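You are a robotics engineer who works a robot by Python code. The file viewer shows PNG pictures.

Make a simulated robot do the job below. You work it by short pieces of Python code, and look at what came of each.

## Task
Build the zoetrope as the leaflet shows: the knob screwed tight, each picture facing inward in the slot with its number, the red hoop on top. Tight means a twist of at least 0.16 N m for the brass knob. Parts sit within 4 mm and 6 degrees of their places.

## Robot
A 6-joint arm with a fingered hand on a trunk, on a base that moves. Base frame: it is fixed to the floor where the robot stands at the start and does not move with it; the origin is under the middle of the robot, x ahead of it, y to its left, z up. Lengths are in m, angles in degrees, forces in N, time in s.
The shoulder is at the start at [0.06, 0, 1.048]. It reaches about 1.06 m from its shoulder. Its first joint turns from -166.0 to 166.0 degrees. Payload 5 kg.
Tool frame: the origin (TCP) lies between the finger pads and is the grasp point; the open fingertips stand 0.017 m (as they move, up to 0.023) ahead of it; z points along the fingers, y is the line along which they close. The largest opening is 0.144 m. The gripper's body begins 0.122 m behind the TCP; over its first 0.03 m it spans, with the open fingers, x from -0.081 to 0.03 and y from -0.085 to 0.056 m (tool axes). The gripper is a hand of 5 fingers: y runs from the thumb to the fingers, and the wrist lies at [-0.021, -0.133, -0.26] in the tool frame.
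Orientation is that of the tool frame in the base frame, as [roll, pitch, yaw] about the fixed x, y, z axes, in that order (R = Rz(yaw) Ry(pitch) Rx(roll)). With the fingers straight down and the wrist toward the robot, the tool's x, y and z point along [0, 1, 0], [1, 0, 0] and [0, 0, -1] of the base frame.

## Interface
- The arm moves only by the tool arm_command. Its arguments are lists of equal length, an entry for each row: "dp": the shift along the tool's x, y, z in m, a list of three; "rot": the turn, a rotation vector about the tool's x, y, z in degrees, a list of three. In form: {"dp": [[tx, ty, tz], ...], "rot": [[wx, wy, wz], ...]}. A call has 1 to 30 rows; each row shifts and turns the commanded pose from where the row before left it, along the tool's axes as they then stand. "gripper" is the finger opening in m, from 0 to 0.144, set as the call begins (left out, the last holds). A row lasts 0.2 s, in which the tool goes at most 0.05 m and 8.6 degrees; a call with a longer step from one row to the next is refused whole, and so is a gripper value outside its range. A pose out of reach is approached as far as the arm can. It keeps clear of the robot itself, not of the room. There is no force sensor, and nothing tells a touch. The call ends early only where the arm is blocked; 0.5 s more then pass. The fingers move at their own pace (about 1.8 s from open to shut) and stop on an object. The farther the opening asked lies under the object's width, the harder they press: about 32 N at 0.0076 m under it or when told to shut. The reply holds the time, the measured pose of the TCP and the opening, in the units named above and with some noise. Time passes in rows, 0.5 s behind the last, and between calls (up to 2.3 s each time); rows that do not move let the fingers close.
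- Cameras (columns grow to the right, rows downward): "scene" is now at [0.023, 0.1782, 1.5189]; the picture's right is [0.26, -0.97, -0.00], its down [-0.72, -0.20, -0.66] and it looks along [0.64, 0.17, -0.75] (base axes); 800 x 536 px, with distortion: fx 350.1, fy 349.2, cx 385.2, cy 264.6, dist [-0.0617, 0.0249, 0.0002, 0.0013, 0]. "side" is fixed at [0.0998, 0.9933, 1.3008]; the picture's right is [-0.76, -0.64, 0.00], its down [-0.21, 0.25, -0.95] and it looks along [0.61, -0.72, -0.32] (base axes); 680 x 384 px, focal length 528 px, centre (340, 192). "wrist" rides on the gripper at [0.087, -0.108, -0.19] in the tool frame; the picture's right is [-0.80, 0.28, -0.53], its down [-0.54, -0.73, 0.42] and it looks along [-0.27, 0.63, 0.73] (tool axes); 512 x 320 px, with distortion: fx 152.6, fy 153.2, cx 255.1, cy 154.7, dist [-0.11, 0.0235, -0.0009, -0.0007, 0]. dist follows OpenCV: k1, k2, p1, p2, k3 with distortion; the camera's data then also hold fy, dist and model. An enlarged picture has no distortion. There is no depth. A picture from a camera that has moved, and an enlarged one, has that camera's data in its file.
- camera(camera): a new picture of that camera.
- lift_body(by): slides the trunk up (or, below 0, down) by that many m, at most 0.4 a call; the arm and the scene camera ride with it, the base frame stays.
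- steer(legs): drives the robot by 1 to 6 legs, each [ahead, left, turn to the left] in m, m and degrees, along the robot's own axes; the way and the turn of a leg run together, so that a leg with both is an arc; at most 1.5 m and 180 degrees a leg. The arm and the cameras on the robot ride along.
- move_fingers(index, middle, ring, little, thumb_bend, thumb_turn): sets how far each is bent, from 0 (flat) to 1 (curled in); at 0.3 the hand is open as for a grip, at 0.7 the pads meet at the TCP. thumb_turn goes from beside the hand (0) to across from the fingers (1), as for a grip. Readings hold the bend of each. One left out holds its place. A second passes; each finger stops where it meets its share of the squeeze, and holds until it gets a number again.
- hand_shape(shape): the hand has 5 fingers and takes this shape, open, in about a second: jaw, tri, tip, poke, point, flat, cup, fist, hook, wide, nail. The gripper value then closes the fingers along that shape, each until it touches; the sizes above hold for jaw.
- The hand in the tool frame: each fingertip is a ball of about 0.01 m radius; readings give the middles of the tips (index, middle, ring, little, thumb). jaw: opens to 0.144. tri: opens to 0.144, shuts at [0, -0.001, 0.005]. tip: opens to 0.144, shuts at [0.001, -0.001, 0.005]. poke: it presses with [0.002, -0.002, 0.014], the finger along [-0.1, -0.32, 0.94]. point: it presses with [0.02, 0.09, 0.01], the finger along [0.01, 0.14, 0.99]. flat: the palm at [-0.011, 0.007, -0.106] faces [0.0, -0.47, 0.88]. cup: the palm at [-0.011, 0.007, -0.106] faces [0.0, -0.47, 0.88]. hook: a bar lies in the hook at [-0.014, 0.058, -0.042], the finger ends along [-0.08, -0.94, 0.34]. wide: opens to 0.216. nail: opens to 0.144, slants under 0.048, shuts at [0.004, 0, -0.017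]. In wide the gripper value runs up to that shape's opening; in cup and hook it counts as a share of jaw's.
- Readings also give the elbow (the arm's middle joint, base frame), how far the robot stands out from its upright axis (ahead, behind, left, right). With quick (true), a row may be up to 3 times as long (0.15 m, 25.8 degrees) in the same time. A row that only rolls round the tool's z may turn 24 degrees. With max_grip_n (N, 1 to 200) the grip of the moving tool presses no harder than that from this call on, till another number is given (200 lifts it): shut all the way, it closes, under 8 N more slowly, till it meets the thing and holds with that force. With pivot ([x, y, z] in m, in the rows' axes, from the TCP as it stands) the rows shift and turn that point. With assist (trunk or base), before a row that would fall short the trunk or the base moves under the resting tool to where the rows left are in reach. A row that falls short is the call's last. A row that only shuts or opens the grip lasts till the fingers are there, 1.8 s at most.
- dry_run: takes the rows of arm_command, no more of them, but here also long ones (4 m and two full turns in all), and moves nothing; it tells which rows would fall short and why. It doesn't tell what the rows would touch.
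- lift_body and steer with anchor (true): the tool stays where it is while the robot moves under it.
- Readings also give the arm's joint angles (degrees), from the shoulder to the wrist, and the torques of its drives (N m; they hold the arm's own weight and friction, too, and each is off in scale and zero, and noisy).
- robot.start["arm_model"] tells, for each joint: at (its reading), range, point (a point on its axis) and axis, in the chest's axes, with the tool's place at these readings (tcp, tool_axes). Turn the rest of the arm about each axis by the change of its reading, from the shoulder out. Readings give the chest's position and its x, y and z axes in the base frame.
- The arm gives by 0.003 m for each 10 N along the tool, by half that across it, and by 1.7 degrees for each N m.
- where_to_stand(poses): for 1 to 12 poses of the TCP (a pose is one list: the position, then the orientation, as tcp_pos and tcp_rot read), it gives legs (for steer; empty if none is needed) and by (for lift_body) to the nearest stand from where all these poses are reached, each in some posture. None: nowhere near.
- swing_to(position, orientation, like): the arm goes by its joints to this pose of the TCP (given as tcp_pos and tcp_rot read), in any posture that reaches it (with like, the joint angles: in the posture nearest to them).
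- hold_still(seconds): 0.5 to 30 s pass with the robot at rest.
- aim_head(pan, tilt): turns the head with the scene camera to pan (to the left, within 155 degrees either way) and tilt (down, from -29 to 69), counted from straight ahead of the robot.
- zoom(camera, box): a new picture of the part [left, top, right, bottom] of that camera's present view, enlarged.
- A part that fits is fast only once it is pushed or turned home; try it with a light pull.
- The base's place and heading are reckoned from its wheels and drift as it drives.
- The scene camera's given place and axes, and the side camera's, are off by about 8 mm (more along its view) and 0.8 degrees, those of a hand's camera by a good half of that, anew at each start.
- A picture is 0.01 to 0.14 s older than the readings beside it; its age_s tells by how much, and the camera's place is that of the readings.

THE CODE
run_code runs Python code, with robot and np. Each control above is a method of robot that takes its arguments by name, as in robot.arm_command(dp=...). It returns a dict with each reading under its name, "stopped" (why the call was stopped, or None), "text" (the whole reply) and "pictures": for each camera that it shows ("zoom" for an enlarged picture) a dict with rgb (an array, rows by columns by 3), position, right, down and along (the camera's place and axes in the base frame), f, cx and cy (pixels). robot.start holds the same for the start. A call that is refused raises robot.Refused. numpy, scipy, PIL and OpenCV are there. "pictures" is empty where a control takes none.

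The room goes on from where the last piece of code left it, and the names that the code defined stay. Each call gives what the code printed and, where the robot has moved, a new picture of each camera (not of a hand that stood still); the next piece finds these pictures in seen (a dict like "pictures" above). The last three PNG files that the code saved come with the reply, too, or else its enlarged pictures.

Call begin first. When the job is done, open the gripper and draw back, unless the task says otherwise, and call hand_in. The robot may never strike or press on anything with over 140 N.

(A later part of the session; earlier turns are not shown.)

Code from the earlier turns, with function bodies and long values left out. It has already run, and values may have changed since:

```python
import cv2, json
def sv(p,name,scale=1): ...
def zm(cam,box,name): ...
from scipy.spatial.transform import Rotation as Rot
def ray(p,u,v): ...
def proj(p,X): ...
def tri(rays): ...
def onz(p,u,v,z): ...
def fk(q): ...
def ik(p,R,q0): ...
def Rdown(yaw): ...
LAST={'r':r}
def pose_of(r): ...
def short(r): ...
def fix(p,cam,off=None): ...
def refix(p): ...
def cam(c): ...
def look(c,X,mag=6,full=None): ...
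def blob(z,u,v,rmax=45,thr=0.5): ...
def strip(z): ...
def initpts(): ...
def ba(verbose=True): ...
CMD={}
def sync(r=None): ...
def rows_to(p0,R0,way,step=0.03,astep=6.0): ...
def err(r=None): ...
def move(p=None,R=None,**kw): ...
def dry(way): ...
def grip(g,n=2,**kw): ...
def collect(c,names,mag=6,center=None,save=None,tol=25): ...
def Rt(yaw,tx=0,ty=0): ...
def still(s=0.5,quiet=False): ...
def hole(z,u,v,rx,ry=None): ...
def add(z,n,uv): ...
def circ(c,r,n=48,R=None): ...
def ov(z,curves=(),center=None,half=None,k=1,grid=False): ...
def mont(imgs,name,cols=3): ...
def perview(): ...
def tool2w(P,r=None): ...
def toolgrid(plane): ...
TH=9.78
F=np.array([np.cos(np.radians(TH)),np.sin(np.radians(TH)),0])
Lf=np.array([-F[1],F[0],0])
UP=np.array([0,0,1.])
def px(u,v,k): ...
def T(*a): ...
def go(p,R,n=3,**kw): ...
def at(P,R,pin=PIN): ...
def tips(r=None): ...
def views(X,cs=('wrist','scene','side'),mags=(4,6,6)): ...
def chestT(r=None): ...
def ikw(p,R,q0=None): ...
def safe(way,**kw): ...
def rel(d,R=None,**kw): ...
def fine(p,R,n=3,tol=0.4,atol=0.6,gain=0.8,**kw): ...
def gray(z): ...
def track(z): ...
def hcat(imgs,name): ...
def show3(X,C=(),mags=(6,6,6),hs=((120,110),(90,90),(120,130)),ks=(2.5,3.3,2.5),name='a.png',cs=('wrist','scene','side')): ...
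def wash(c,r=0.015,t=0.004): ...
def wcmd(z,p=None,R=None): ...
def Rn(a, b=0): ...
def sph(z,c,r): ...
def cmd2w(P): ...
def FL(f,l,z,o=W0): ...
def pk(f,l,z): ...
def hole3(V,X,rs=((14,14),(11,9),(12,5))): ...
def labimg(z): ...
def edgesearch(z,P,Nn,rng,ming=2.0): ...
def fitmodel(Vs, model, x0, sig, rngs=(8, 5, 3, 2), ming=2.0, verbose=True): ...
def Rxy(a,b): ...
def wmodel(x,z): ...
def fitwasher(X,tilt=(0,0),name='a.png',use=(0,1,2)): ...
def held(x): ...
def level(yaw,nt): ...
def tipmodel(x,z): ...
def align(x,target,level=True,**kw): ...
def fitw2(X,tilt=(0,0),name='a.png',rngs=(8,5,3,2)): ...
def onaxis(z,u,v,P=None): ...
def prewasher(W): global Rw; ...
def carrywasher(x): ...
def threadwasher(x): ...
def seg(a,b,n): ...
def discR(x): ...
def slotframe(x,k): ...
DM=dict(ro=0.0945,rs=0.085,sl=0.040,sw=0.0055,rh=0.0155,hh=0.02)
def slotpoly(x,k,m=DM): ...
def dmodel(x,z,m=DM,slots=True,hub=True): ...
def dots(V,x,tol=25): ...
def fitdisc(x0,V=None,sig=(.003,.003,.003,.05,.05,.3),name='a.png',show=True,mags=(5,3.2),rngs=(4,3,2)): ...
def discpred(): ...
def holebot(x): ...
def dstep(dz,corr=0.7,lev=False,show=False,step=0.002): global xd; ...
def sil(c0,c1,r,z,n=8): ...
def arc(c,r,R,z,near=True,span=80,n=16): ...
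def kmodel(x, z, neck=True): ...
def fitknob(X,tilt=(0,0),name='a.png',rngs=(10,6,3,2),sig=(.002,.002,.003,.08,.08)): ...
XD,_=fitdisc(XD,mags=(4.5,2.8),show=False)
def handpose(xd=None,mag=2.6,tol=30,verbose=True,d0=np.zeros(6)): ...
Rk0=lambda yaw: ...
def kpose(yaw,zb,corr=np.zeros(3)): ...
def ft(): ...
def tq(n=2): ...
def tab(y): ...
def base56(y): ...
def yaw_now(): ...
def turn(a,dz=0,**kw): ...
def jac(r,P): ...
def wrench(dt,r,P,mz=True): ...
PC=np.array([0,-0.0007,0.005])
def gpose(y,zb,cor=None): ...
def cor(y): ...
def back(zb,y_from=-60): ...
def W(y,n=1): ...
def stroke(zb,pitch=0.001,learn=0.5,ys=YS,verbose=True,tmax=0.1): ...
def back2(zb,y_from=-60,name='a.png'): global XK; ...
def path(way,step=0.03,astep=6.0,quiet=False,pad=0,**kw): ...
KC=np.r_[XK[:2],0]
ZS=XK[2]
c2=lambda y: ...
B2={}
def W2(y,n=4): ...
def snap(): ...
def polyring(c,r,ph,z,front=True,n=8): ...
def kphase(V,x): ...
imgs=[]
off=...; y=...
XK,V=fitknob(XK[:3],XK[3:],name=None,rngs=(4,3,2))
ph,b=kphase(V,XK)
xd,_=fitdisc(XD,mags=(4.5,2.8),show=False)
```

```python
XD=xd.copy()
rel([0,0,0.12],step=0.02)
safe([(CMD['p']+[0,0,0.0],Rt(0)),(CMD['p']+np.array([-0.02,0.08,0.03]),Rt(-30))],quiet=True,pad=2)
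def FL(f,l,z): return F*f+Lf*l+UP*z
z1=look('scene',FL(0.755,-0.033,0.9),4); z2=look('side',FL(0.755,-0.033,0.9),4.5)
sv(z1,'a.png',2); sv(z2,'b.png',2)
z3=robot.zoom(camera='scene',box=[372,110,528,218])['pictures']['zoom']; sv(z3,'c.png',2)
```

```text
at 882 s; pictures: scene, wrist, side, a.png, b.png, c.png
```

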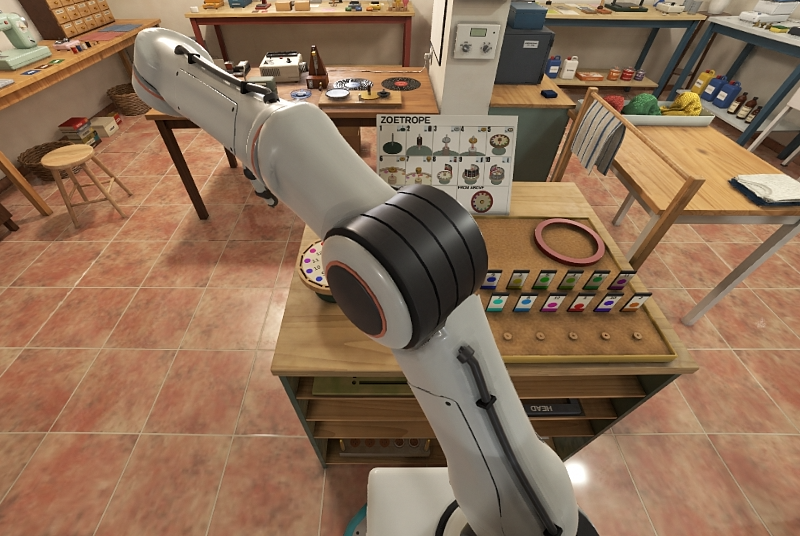

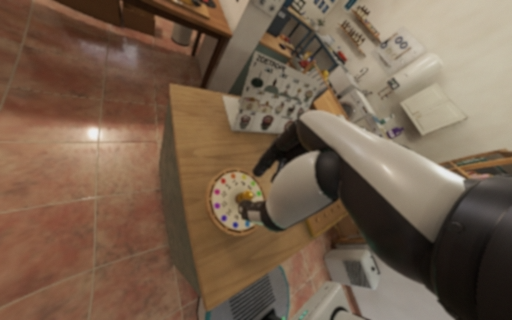

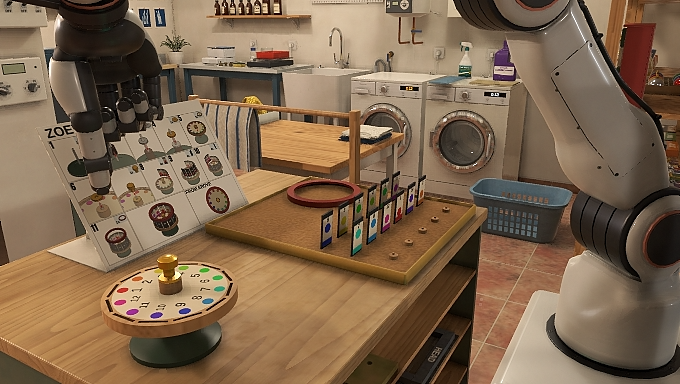

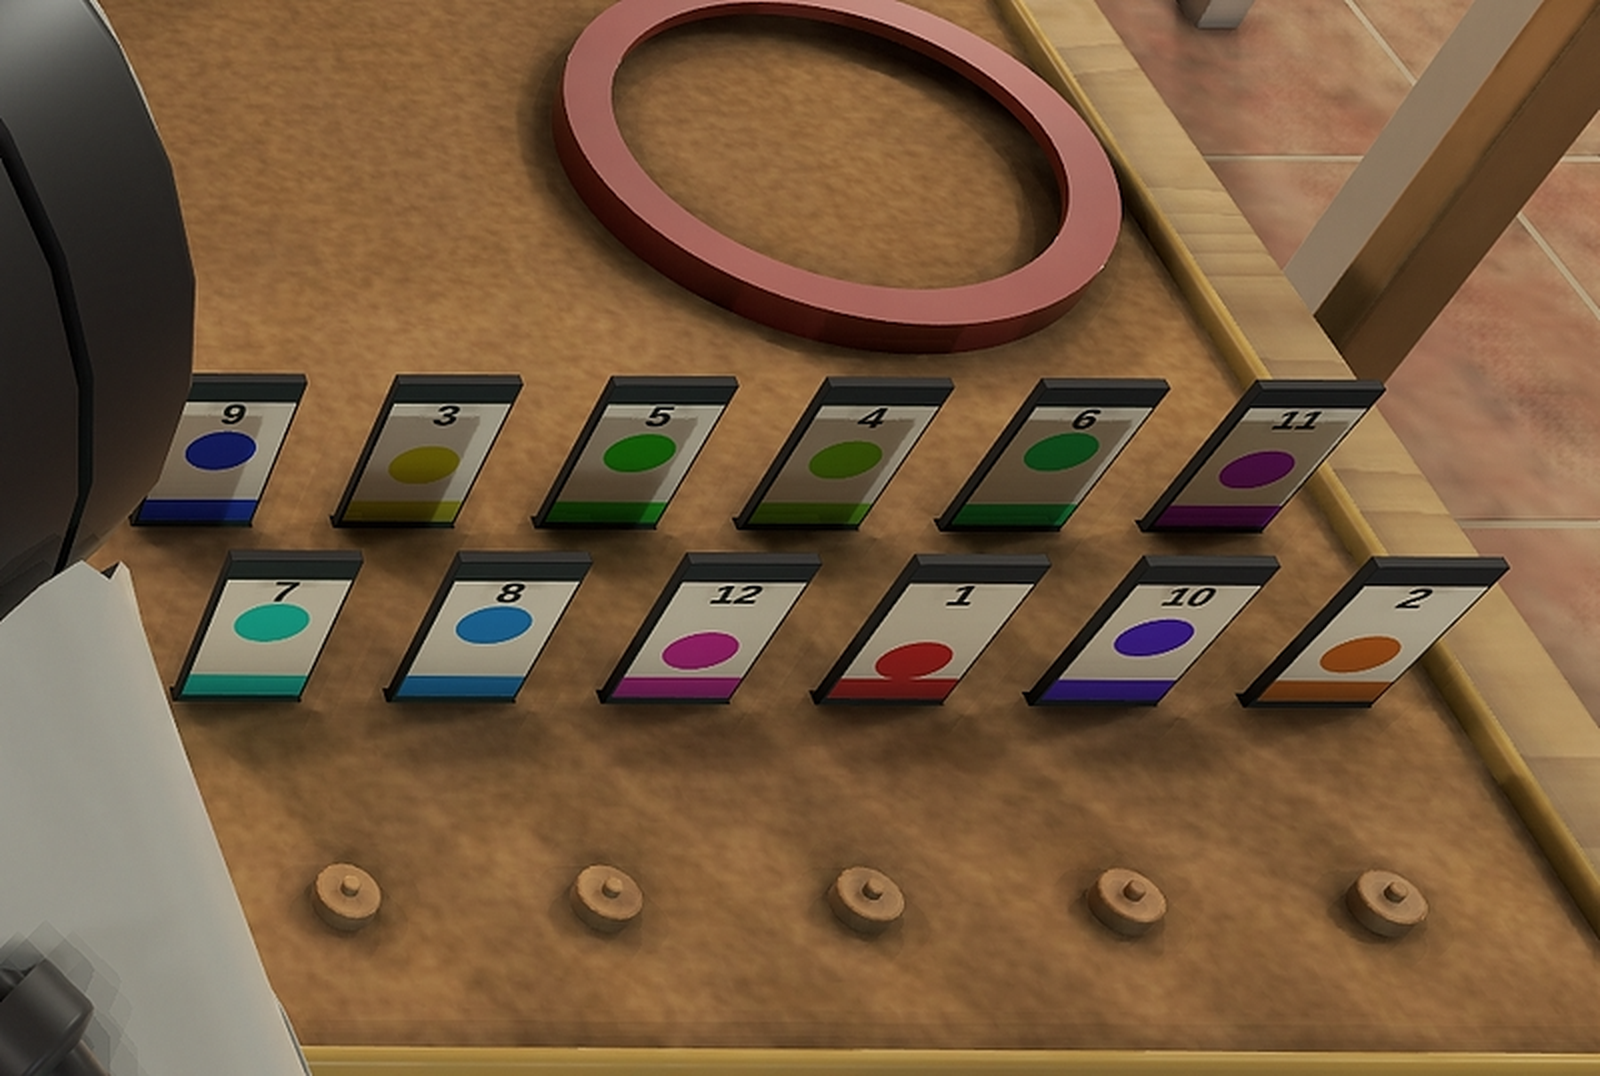

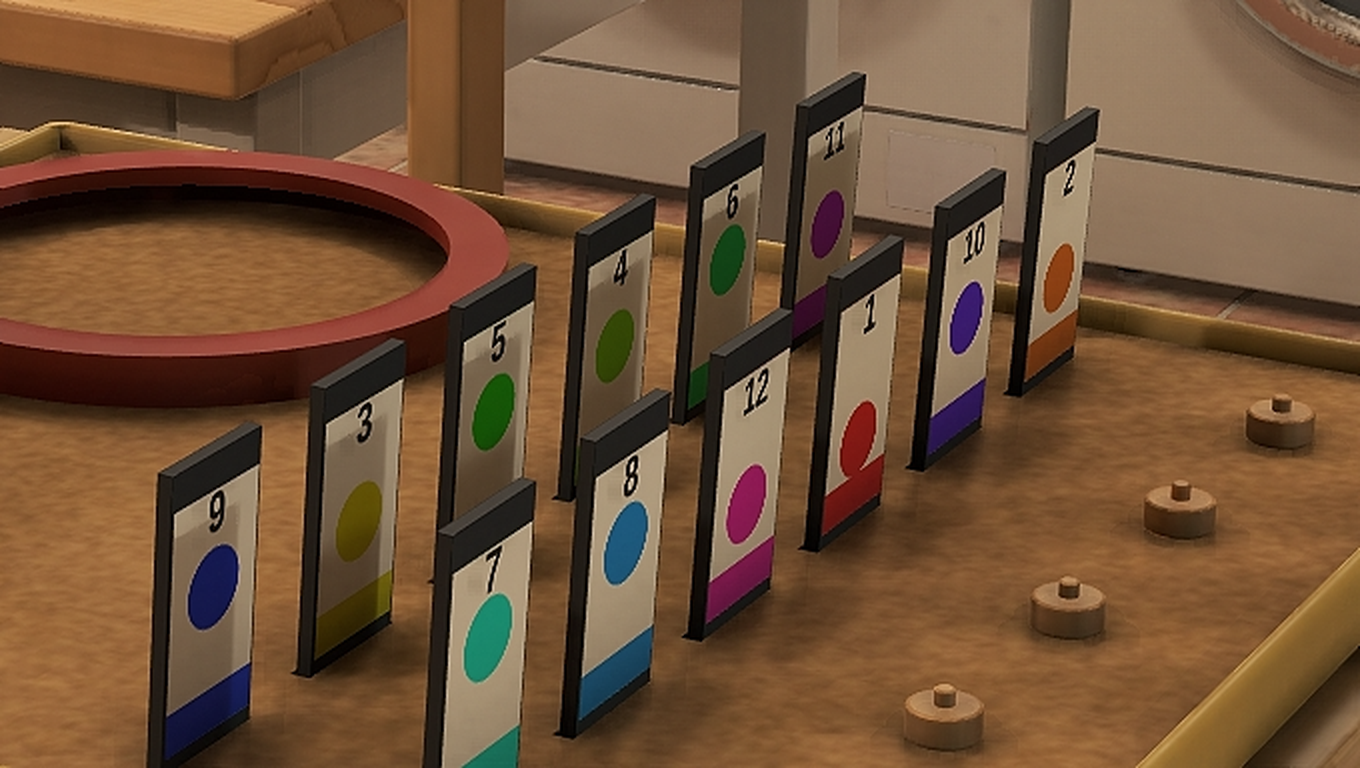

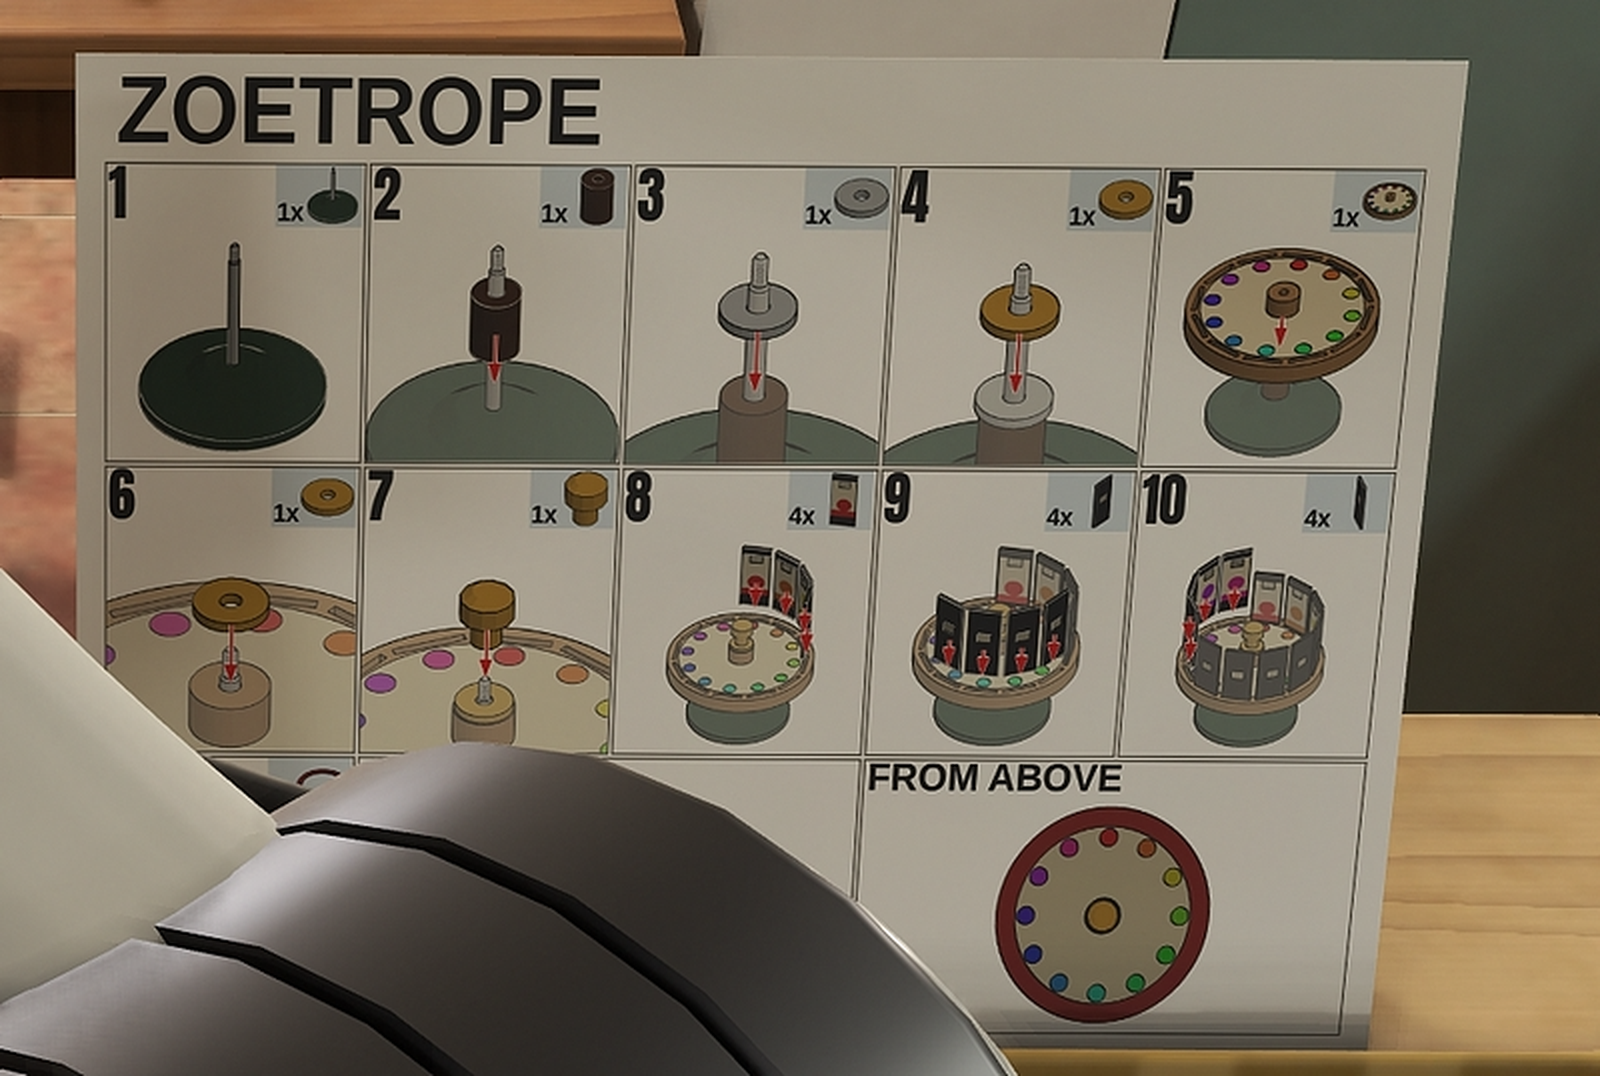

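```python
CARD={7:(0.7225,0.130),8:(0.7225,0.0648),12:(0.7225,-0.001),1:(0.7225,-0.066),10:(0.7225,-0.1316),2:(0.7225,-0.1966),
      9:(0.7915,0.130),3:(0.7915,0.065),5:(0.7915,-0.0004),4:(0.7915,-0.0661),6:(0.7915,-0.131),11:(0.7915,-0.197)}
ZT=0.9285
safe([(FL(0.74,0.25,1.10),Rt(TH))],quiet=True,pad=1)
r=robot.hand_shape(shape='tri'); still(1.5,True)
def tipavg(n=6):
    L=[]
    for i in range(n):
        rel([0,0,0.0001*(-1)**i]); L.append(LAST['r']['fingertips'])
    return (np.mean(L,0)*1000).round(1)
for g in (0.03,0.016,0.004,0.0):
    grip(g,n=2,max_grip_n=6); print(g,tipavg().tolist())
grip(0.026,n=2)
```

```text
grip 0.0297 [0.012, 0.025, 0.0065] [-0.0001, -0.0258, 0.0038] [0.62, 0.62, 0.95, 0.96, 0.62, 1.0] err [ 2.6 -3.4  0.4] [-0.08 -0.12 -0.08]
0.03 [[12.0, 25.0, 6.5], [-12.3, 24.8, 4.6], [-35.4, -10.1, -78.6], [-51.4, -11.3, -87.9], [1.1, -26.1, 4.1]]
grip 0.0181 [0.0125, 0.0169, 0.0047] [-0.0001, -0.0179, 0.004] [0.67, 0.66, 0.96, 0.97, 0.65, 1.0] err [ 2.6 -3.4  0.4] [-0.08 -0.12 -0.08]
0.016 [[11.8, 17.9, 5.1], [-11.7, 17.9, 5.5], [-35.9, -9.5, -78.8], [-52.1, -10.5, -88.0], [-0.4, -19.0, 3.6]]
grip 0.0035 [0.0122, 0.0124, 0.0063] [-0.0003, -0.0133, 0.0042] [0.68, 0.69, 0.95, 0.96, 0.69, 1.0] err [ 1.9 -1.5  0.1] [-0.08 -0.12 -0.08]
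0.004 [[12.2, 12.4, 6.3], [-12.5, 11.6, 4.5], [-34.8, -9.8, -78.3], [-51.5, -11.8, -88.7], [-0.3, -12.6, 4.0]]
grip 0.0001 [0.0122, 0.0072, 0.0048] [-0.0004, -0.0073, 0.0043] [0.7, 0.71, 0.97, 0.98, 0.7, 1.0] err [ 1.9 -1.5  0.1] [-0.08 -0.12 -0.08]
0.0 [[13.0, 5.6, 4.6], [-11.9, 6.8, 5.0], [-35.4, -6.4, -93.1], [-53.3, -8.1, -99.9], [-0.4, -7.3, 4.3]]
grip 0.0263 [0.0121, 0.023, 0.0057] [0.0002, -0.0236, 0.0037] [0.63, 0.63, 0.95, 0.96, 0.63, 1.0] err [ 1.9 -1.5  0.1] [-0.08 -0.12 -0.08]
at 904 s; pictures: scene, wrist, side
```

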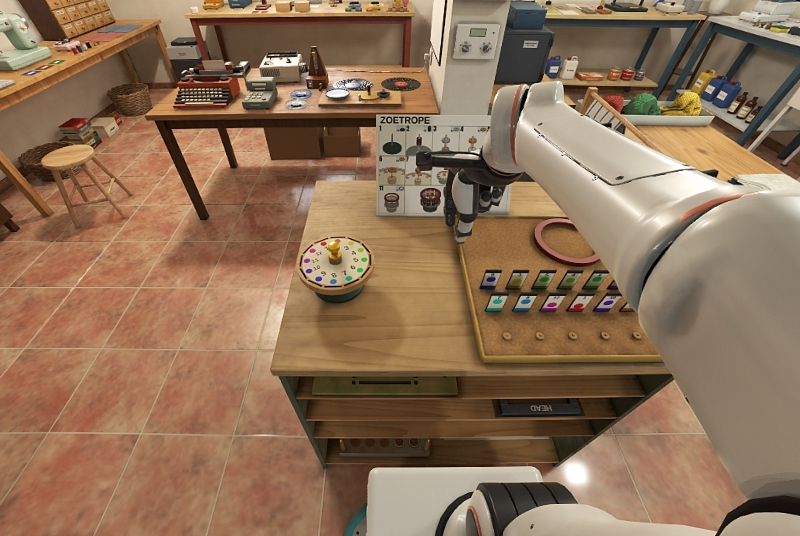

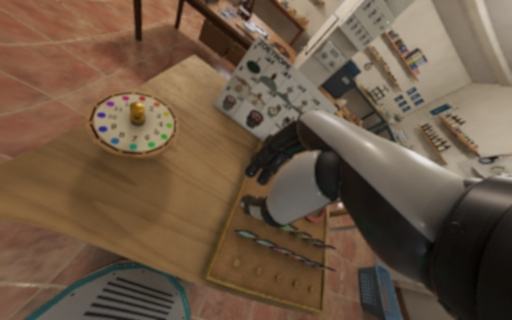

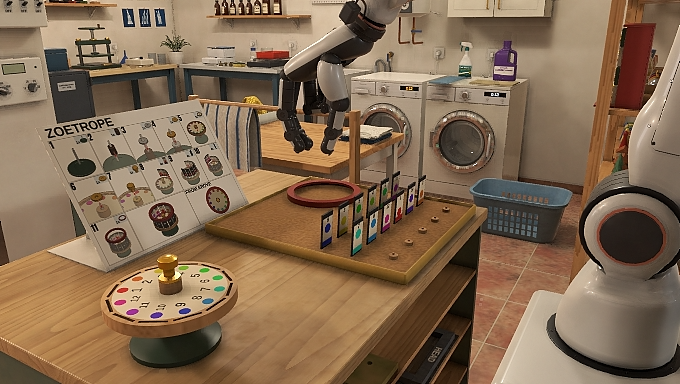

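```python
PT=np.array([0,-0.0003,0.0047]); GD=0.009   # pinch centre in tool, depth under the card's top
RP=Rt(TH,-3.0)
CW,CT_,CH=0.038,0.004,0.080
def cardR(yaw,a=0,b=0):
    # columns: width (ccw tangent), normal (away from the picture), up ; a: about width axis, b: about normal
    n=np.array([np.cos(yaw),np.sin(yaw),0]); w=np.array([-n[1],n[0],0])
    R=np.stack([w,n,UP],1)
    return Rot.from_rotvec(w*a+n*b).as_matrix()@R
def cbox(top,R,h,W=None,Tt=None):
    W=W or CW; Tt=Tt or CT_
    c=lambda i,j,k: top+R@np.array([i*W/2,j*Tt/2,-k*h])
    E=[]
    for j in (-1,1): E.append(np.array([c(-1,j,0),c(1,j,0),c(1,j,1),c(-1,j,1),c(-1,j,0)]))
    for i in (-1,1):
        for k in (0,1): E.append(np.array([c(i,-1,k),c(i,1,k)]))
    return E
def ctop(k): return FL(*CARD[k],ZT)
def ppose(k,dz=0,off=np.zeros(3)): return (ctop(k)-UP*(GD-dz)-RP@PT+off,RP)
OFFP=np.array([-0.0015,0.003,0.0015])
safe([ppose(1,0.10,OFFP),ppose(1,0.028,OFFP)],quiet=True,pad=2)
print(*err())
C=[(e,1) for k in (12,1,10,4) for e in cbox(ctop(k),cardR(np.radians(TH)),0.0705)]
V=views(ctop(1)-UP*0.015,mags=(4,6,6))
V[0]=wcmd(V[0],CMD['p']-OFFP)
hcat([ov(z,C,ctop(1)-UP*0.015,h,k,True) for z,h,k in zip(V,((150,150),(130,130),(130,160)),(2.3,2.3,2.2))],'a.png')
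```

```text
[ 2.  -2.8  1.7] [-0.16 -0.23  0.12]
at 908 s; pictures: scene, wrist, side, a.png
```

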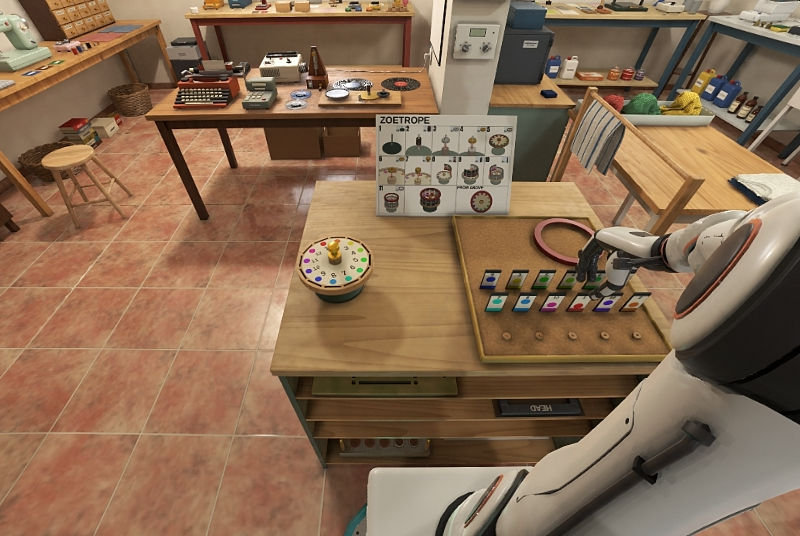

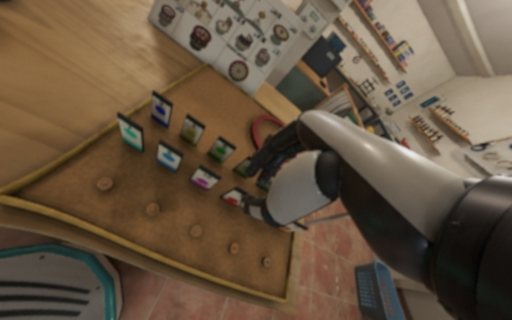

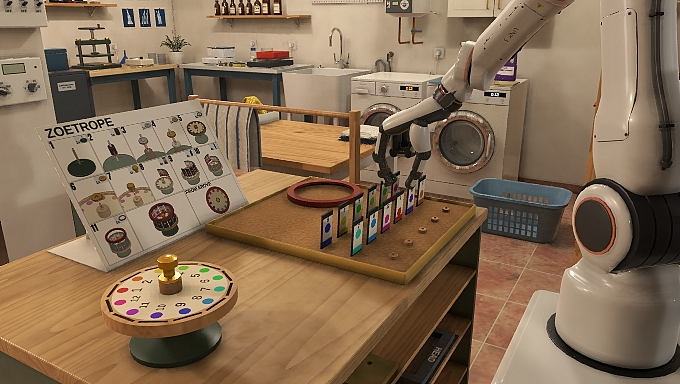

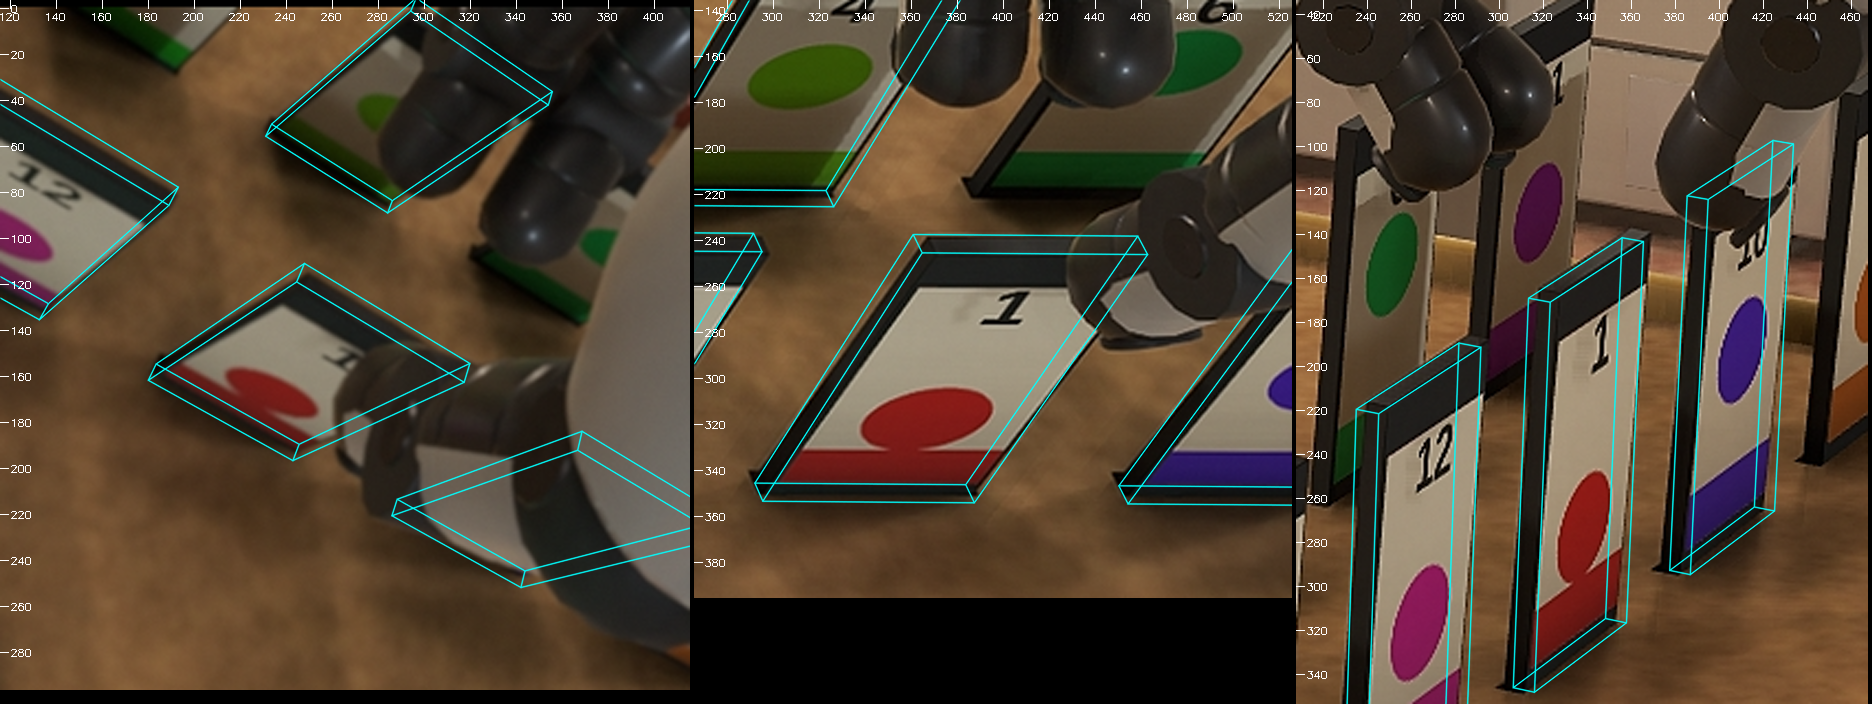

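```python
safe([ppose(1,0.0,OFFP)],step=0.01,quiet=True,pad=1)
t0=tq(2)
grip(0.0,n=3,max_grip_n=6)
t1=tq(2); print(wrench(t1-t0,LAST['r'],CMD['p'],False).round(1),LAST['r']['fingertips'])
V=views(ctop(1)-UP*0.02,mags=(4,6,6)); V[0]=wcmd(V[0],CMD['p']-OFFP)
hcat([ov(z,[],ctop(1)-UP*0.02,h,k,True) for z,h,k in zip(V,((150,150),(130,130),(130,160)),(2.3,2.3,2.2))],'a.png')
for i in range(3):
    rel([0,0,0.004],step=0.002); print(wrench(tq(1)-t0,LAST['r'],CMD['p'],False).round(1),LAST['r']['finger_gap'])
rel([0,0,0.018],step=0.004,pad=2)
V=views(ctop(1)-UP*0.01,mags=(4,6,6)); V[0]=wcmd(V[0],CMD['p']-OFFP)
hcat([ov(z,[],ctop(1)-UP*0.01,h,k,True) for z,h,k in zip(V,((150,150),(130,130),(130,160)),(2.3,2.3,2.2))],'b.png')
```

```text
grip 0.0003 [0.0119, 0.009, 0.0067] [0.0015, -0.0116, 0.0039] [0.7, 0.7, 1.0, 1.0, 0.69, 1.0] err [ 2.3 -2.4  1.6] [-0.06 -0.21  0.12]
[-0.7 -0.2  0.6] [[0.0119, 0.009, 0.0067], [-0.012, 0.0088, 0.0055], [-0.0357, -0.0063, -0.0932], [-0.0532, -0.0077, -0.1005], [0.0015, -0.0116, 0.0039]]
[-0.3 -0.1  0.2] 0.0003
[-0.1 -0.2  0.3] 0.0003
[-0.  -0.1  0.3] 0.0003
at 918 s; pictures: scene, wrist, side, a.png, b.png
```

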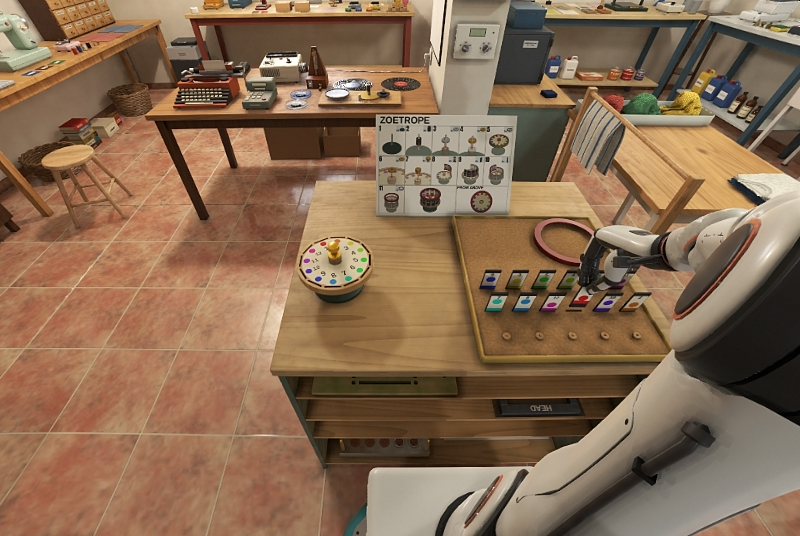

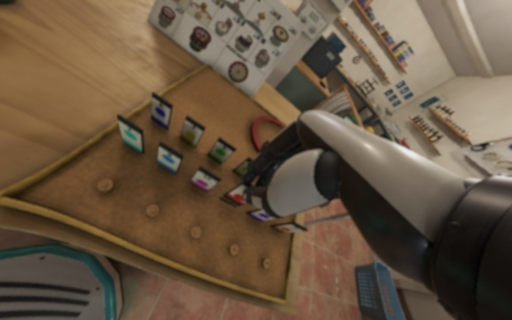

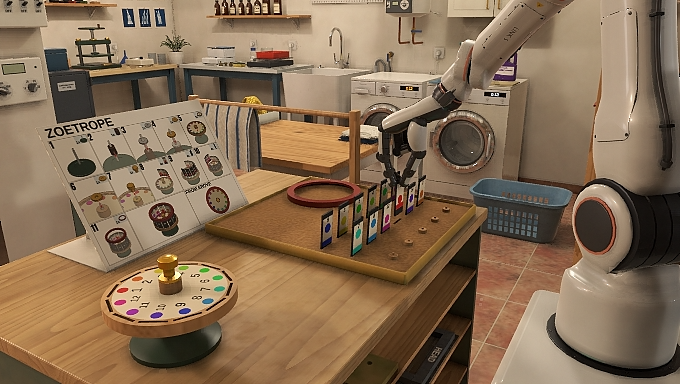

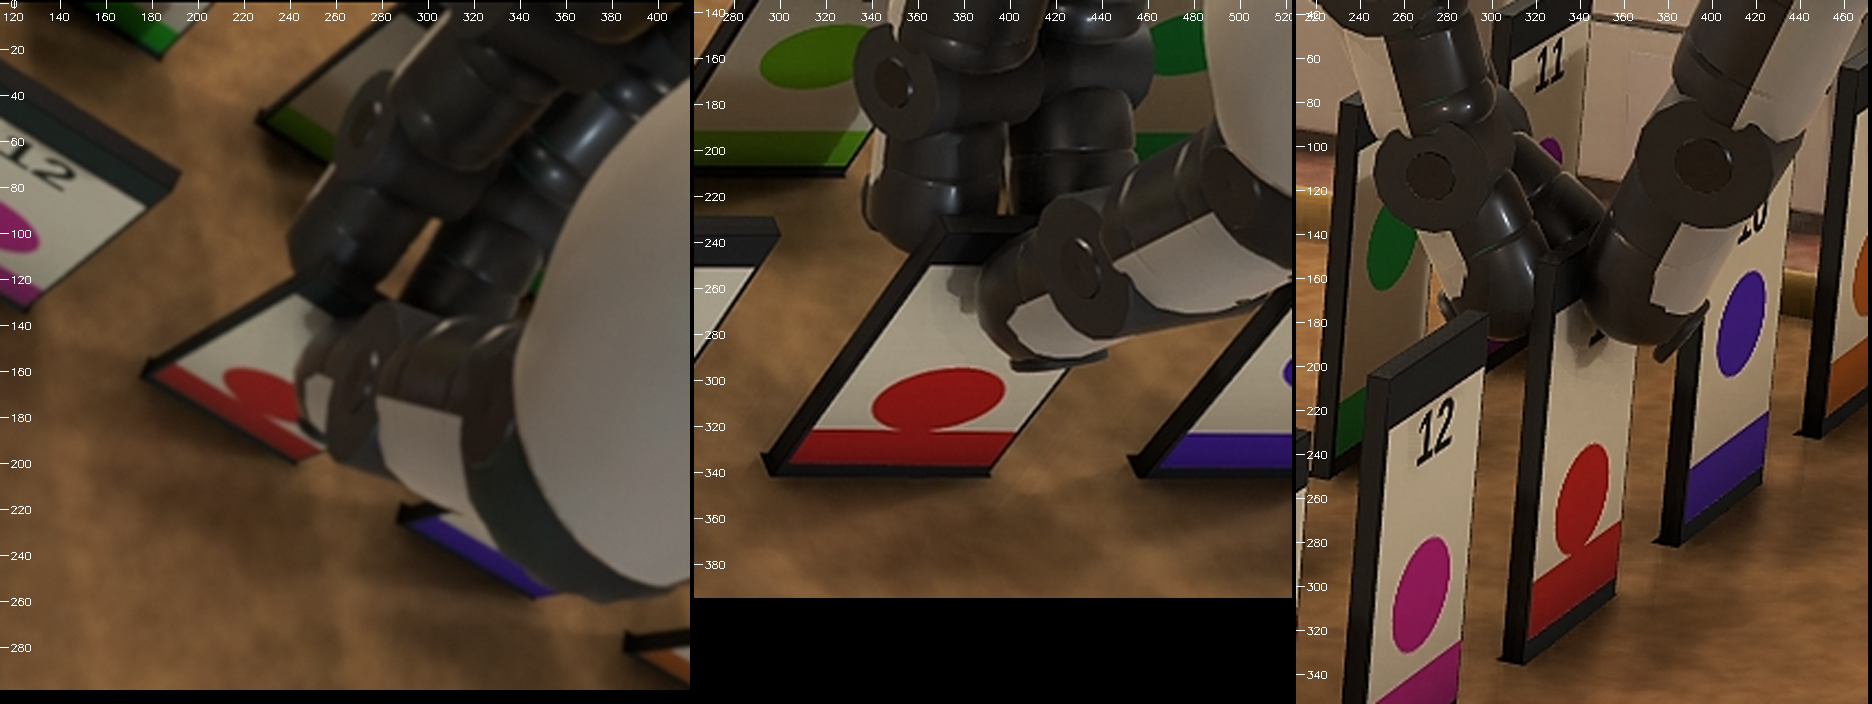

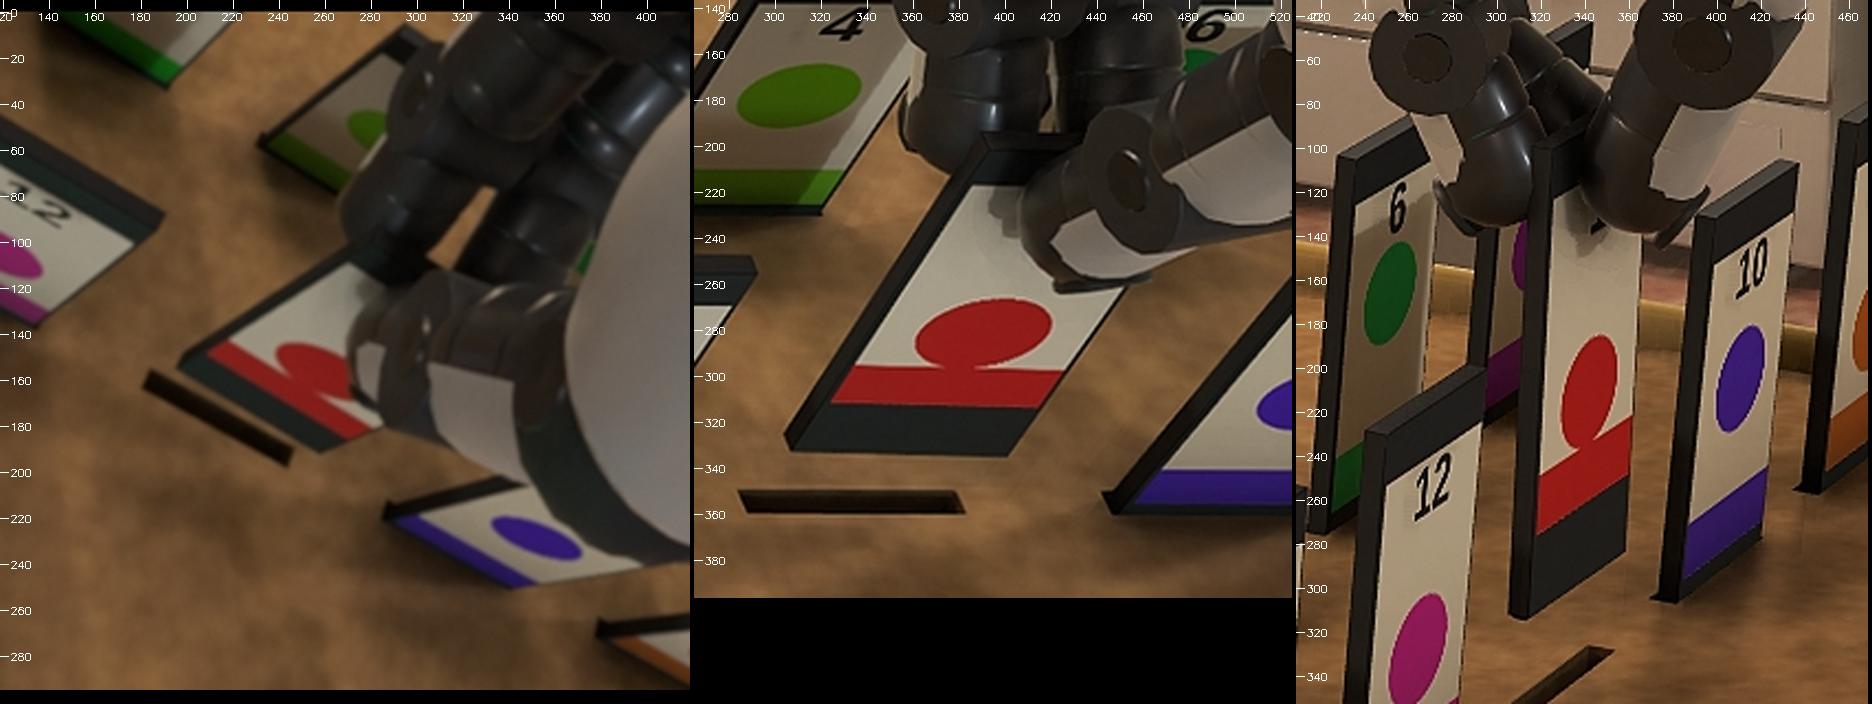

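```python
CH=0.0815
def slotc(xd,k): return xd[:3]+slotframe(xd,k)[:,0]*DM['rs']
def sheading(xd,k): return (np.degrees(xd[5])-30*(k-1)+180)%360-180
OFFS=np.array([-0.0012,0.0035,0.0017])
def spose(xd,k,hb,off=OFFS):
    R=Rt(sheading(xd,k),-3.0); return (slotc(xd,k)+UP*(hb+CH-GD)-R@PT+off,R)
p1,R1=spose(XD,1,0.095)
safe([(np.r_[CMD['p'][:2],p1[2]],CMD['R']),(p1,R1),spose(XD,1,0.012)],quiet=True,pad=2)
X=slotc(XD,1)+UP*0.03
V=views(X,mags=(6,6,6)); h=handpose(); V[0]=wcmd(V[0],*h)
C=[(slotpoly(XD,1),0)]+[(e,1) for e in cbox(slotc(XD,1)+UP*(0.012+CH),cardR(np.radians(sheading(XD,1))),CH)]
hcat([ov(z,C,X,hh,k,True) for z,hh,k in zip(V,((160,150),(130,150),(150,190)),(2.2,2.2,1.9))],'a.png')
hcat([ov(z,[],X,hh,k,True) for z,hh,k in zip(V,((160,150),(130,150),(150,190)),(2.2,2.2,1.9))],'b.png')
for hd in (120,150):
    xd=XD.copy(); xd[5]=np.radians(hd); print(hd,dry([spose(xd,1,0.0)])[:200])
```

```text
hand-cmd mm [ 1.28 -2.29 -1.27] deg [-0.09 -0.23 -0.24] n 12 res 0.05 read [ 0.7 -1.5  0.9] [-0.22 -0.2  -0.12]
120 every row is in reach
fingertips at the last pose, as now bent (base frame): [[0.666, 0.716, 0.999], [0.688, 0.728, 0.999], [0.718, 0.723, 1.097], [0.734, 0.731, 1.105], [0.687, 0.704, 0.999]]
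150 every row is in reach
fingertips at the last pose, as now bent (base frame): [[0.637, 0.677, 0.999], [0.65, 0.698, 0.999], [0.678, 0.71, 1.098], [0.688, 0.724, 1.105], [0.661, 0.677, 0.999]]
at 926 s; pictures: scene, wrist, side, a.png, b.png
```

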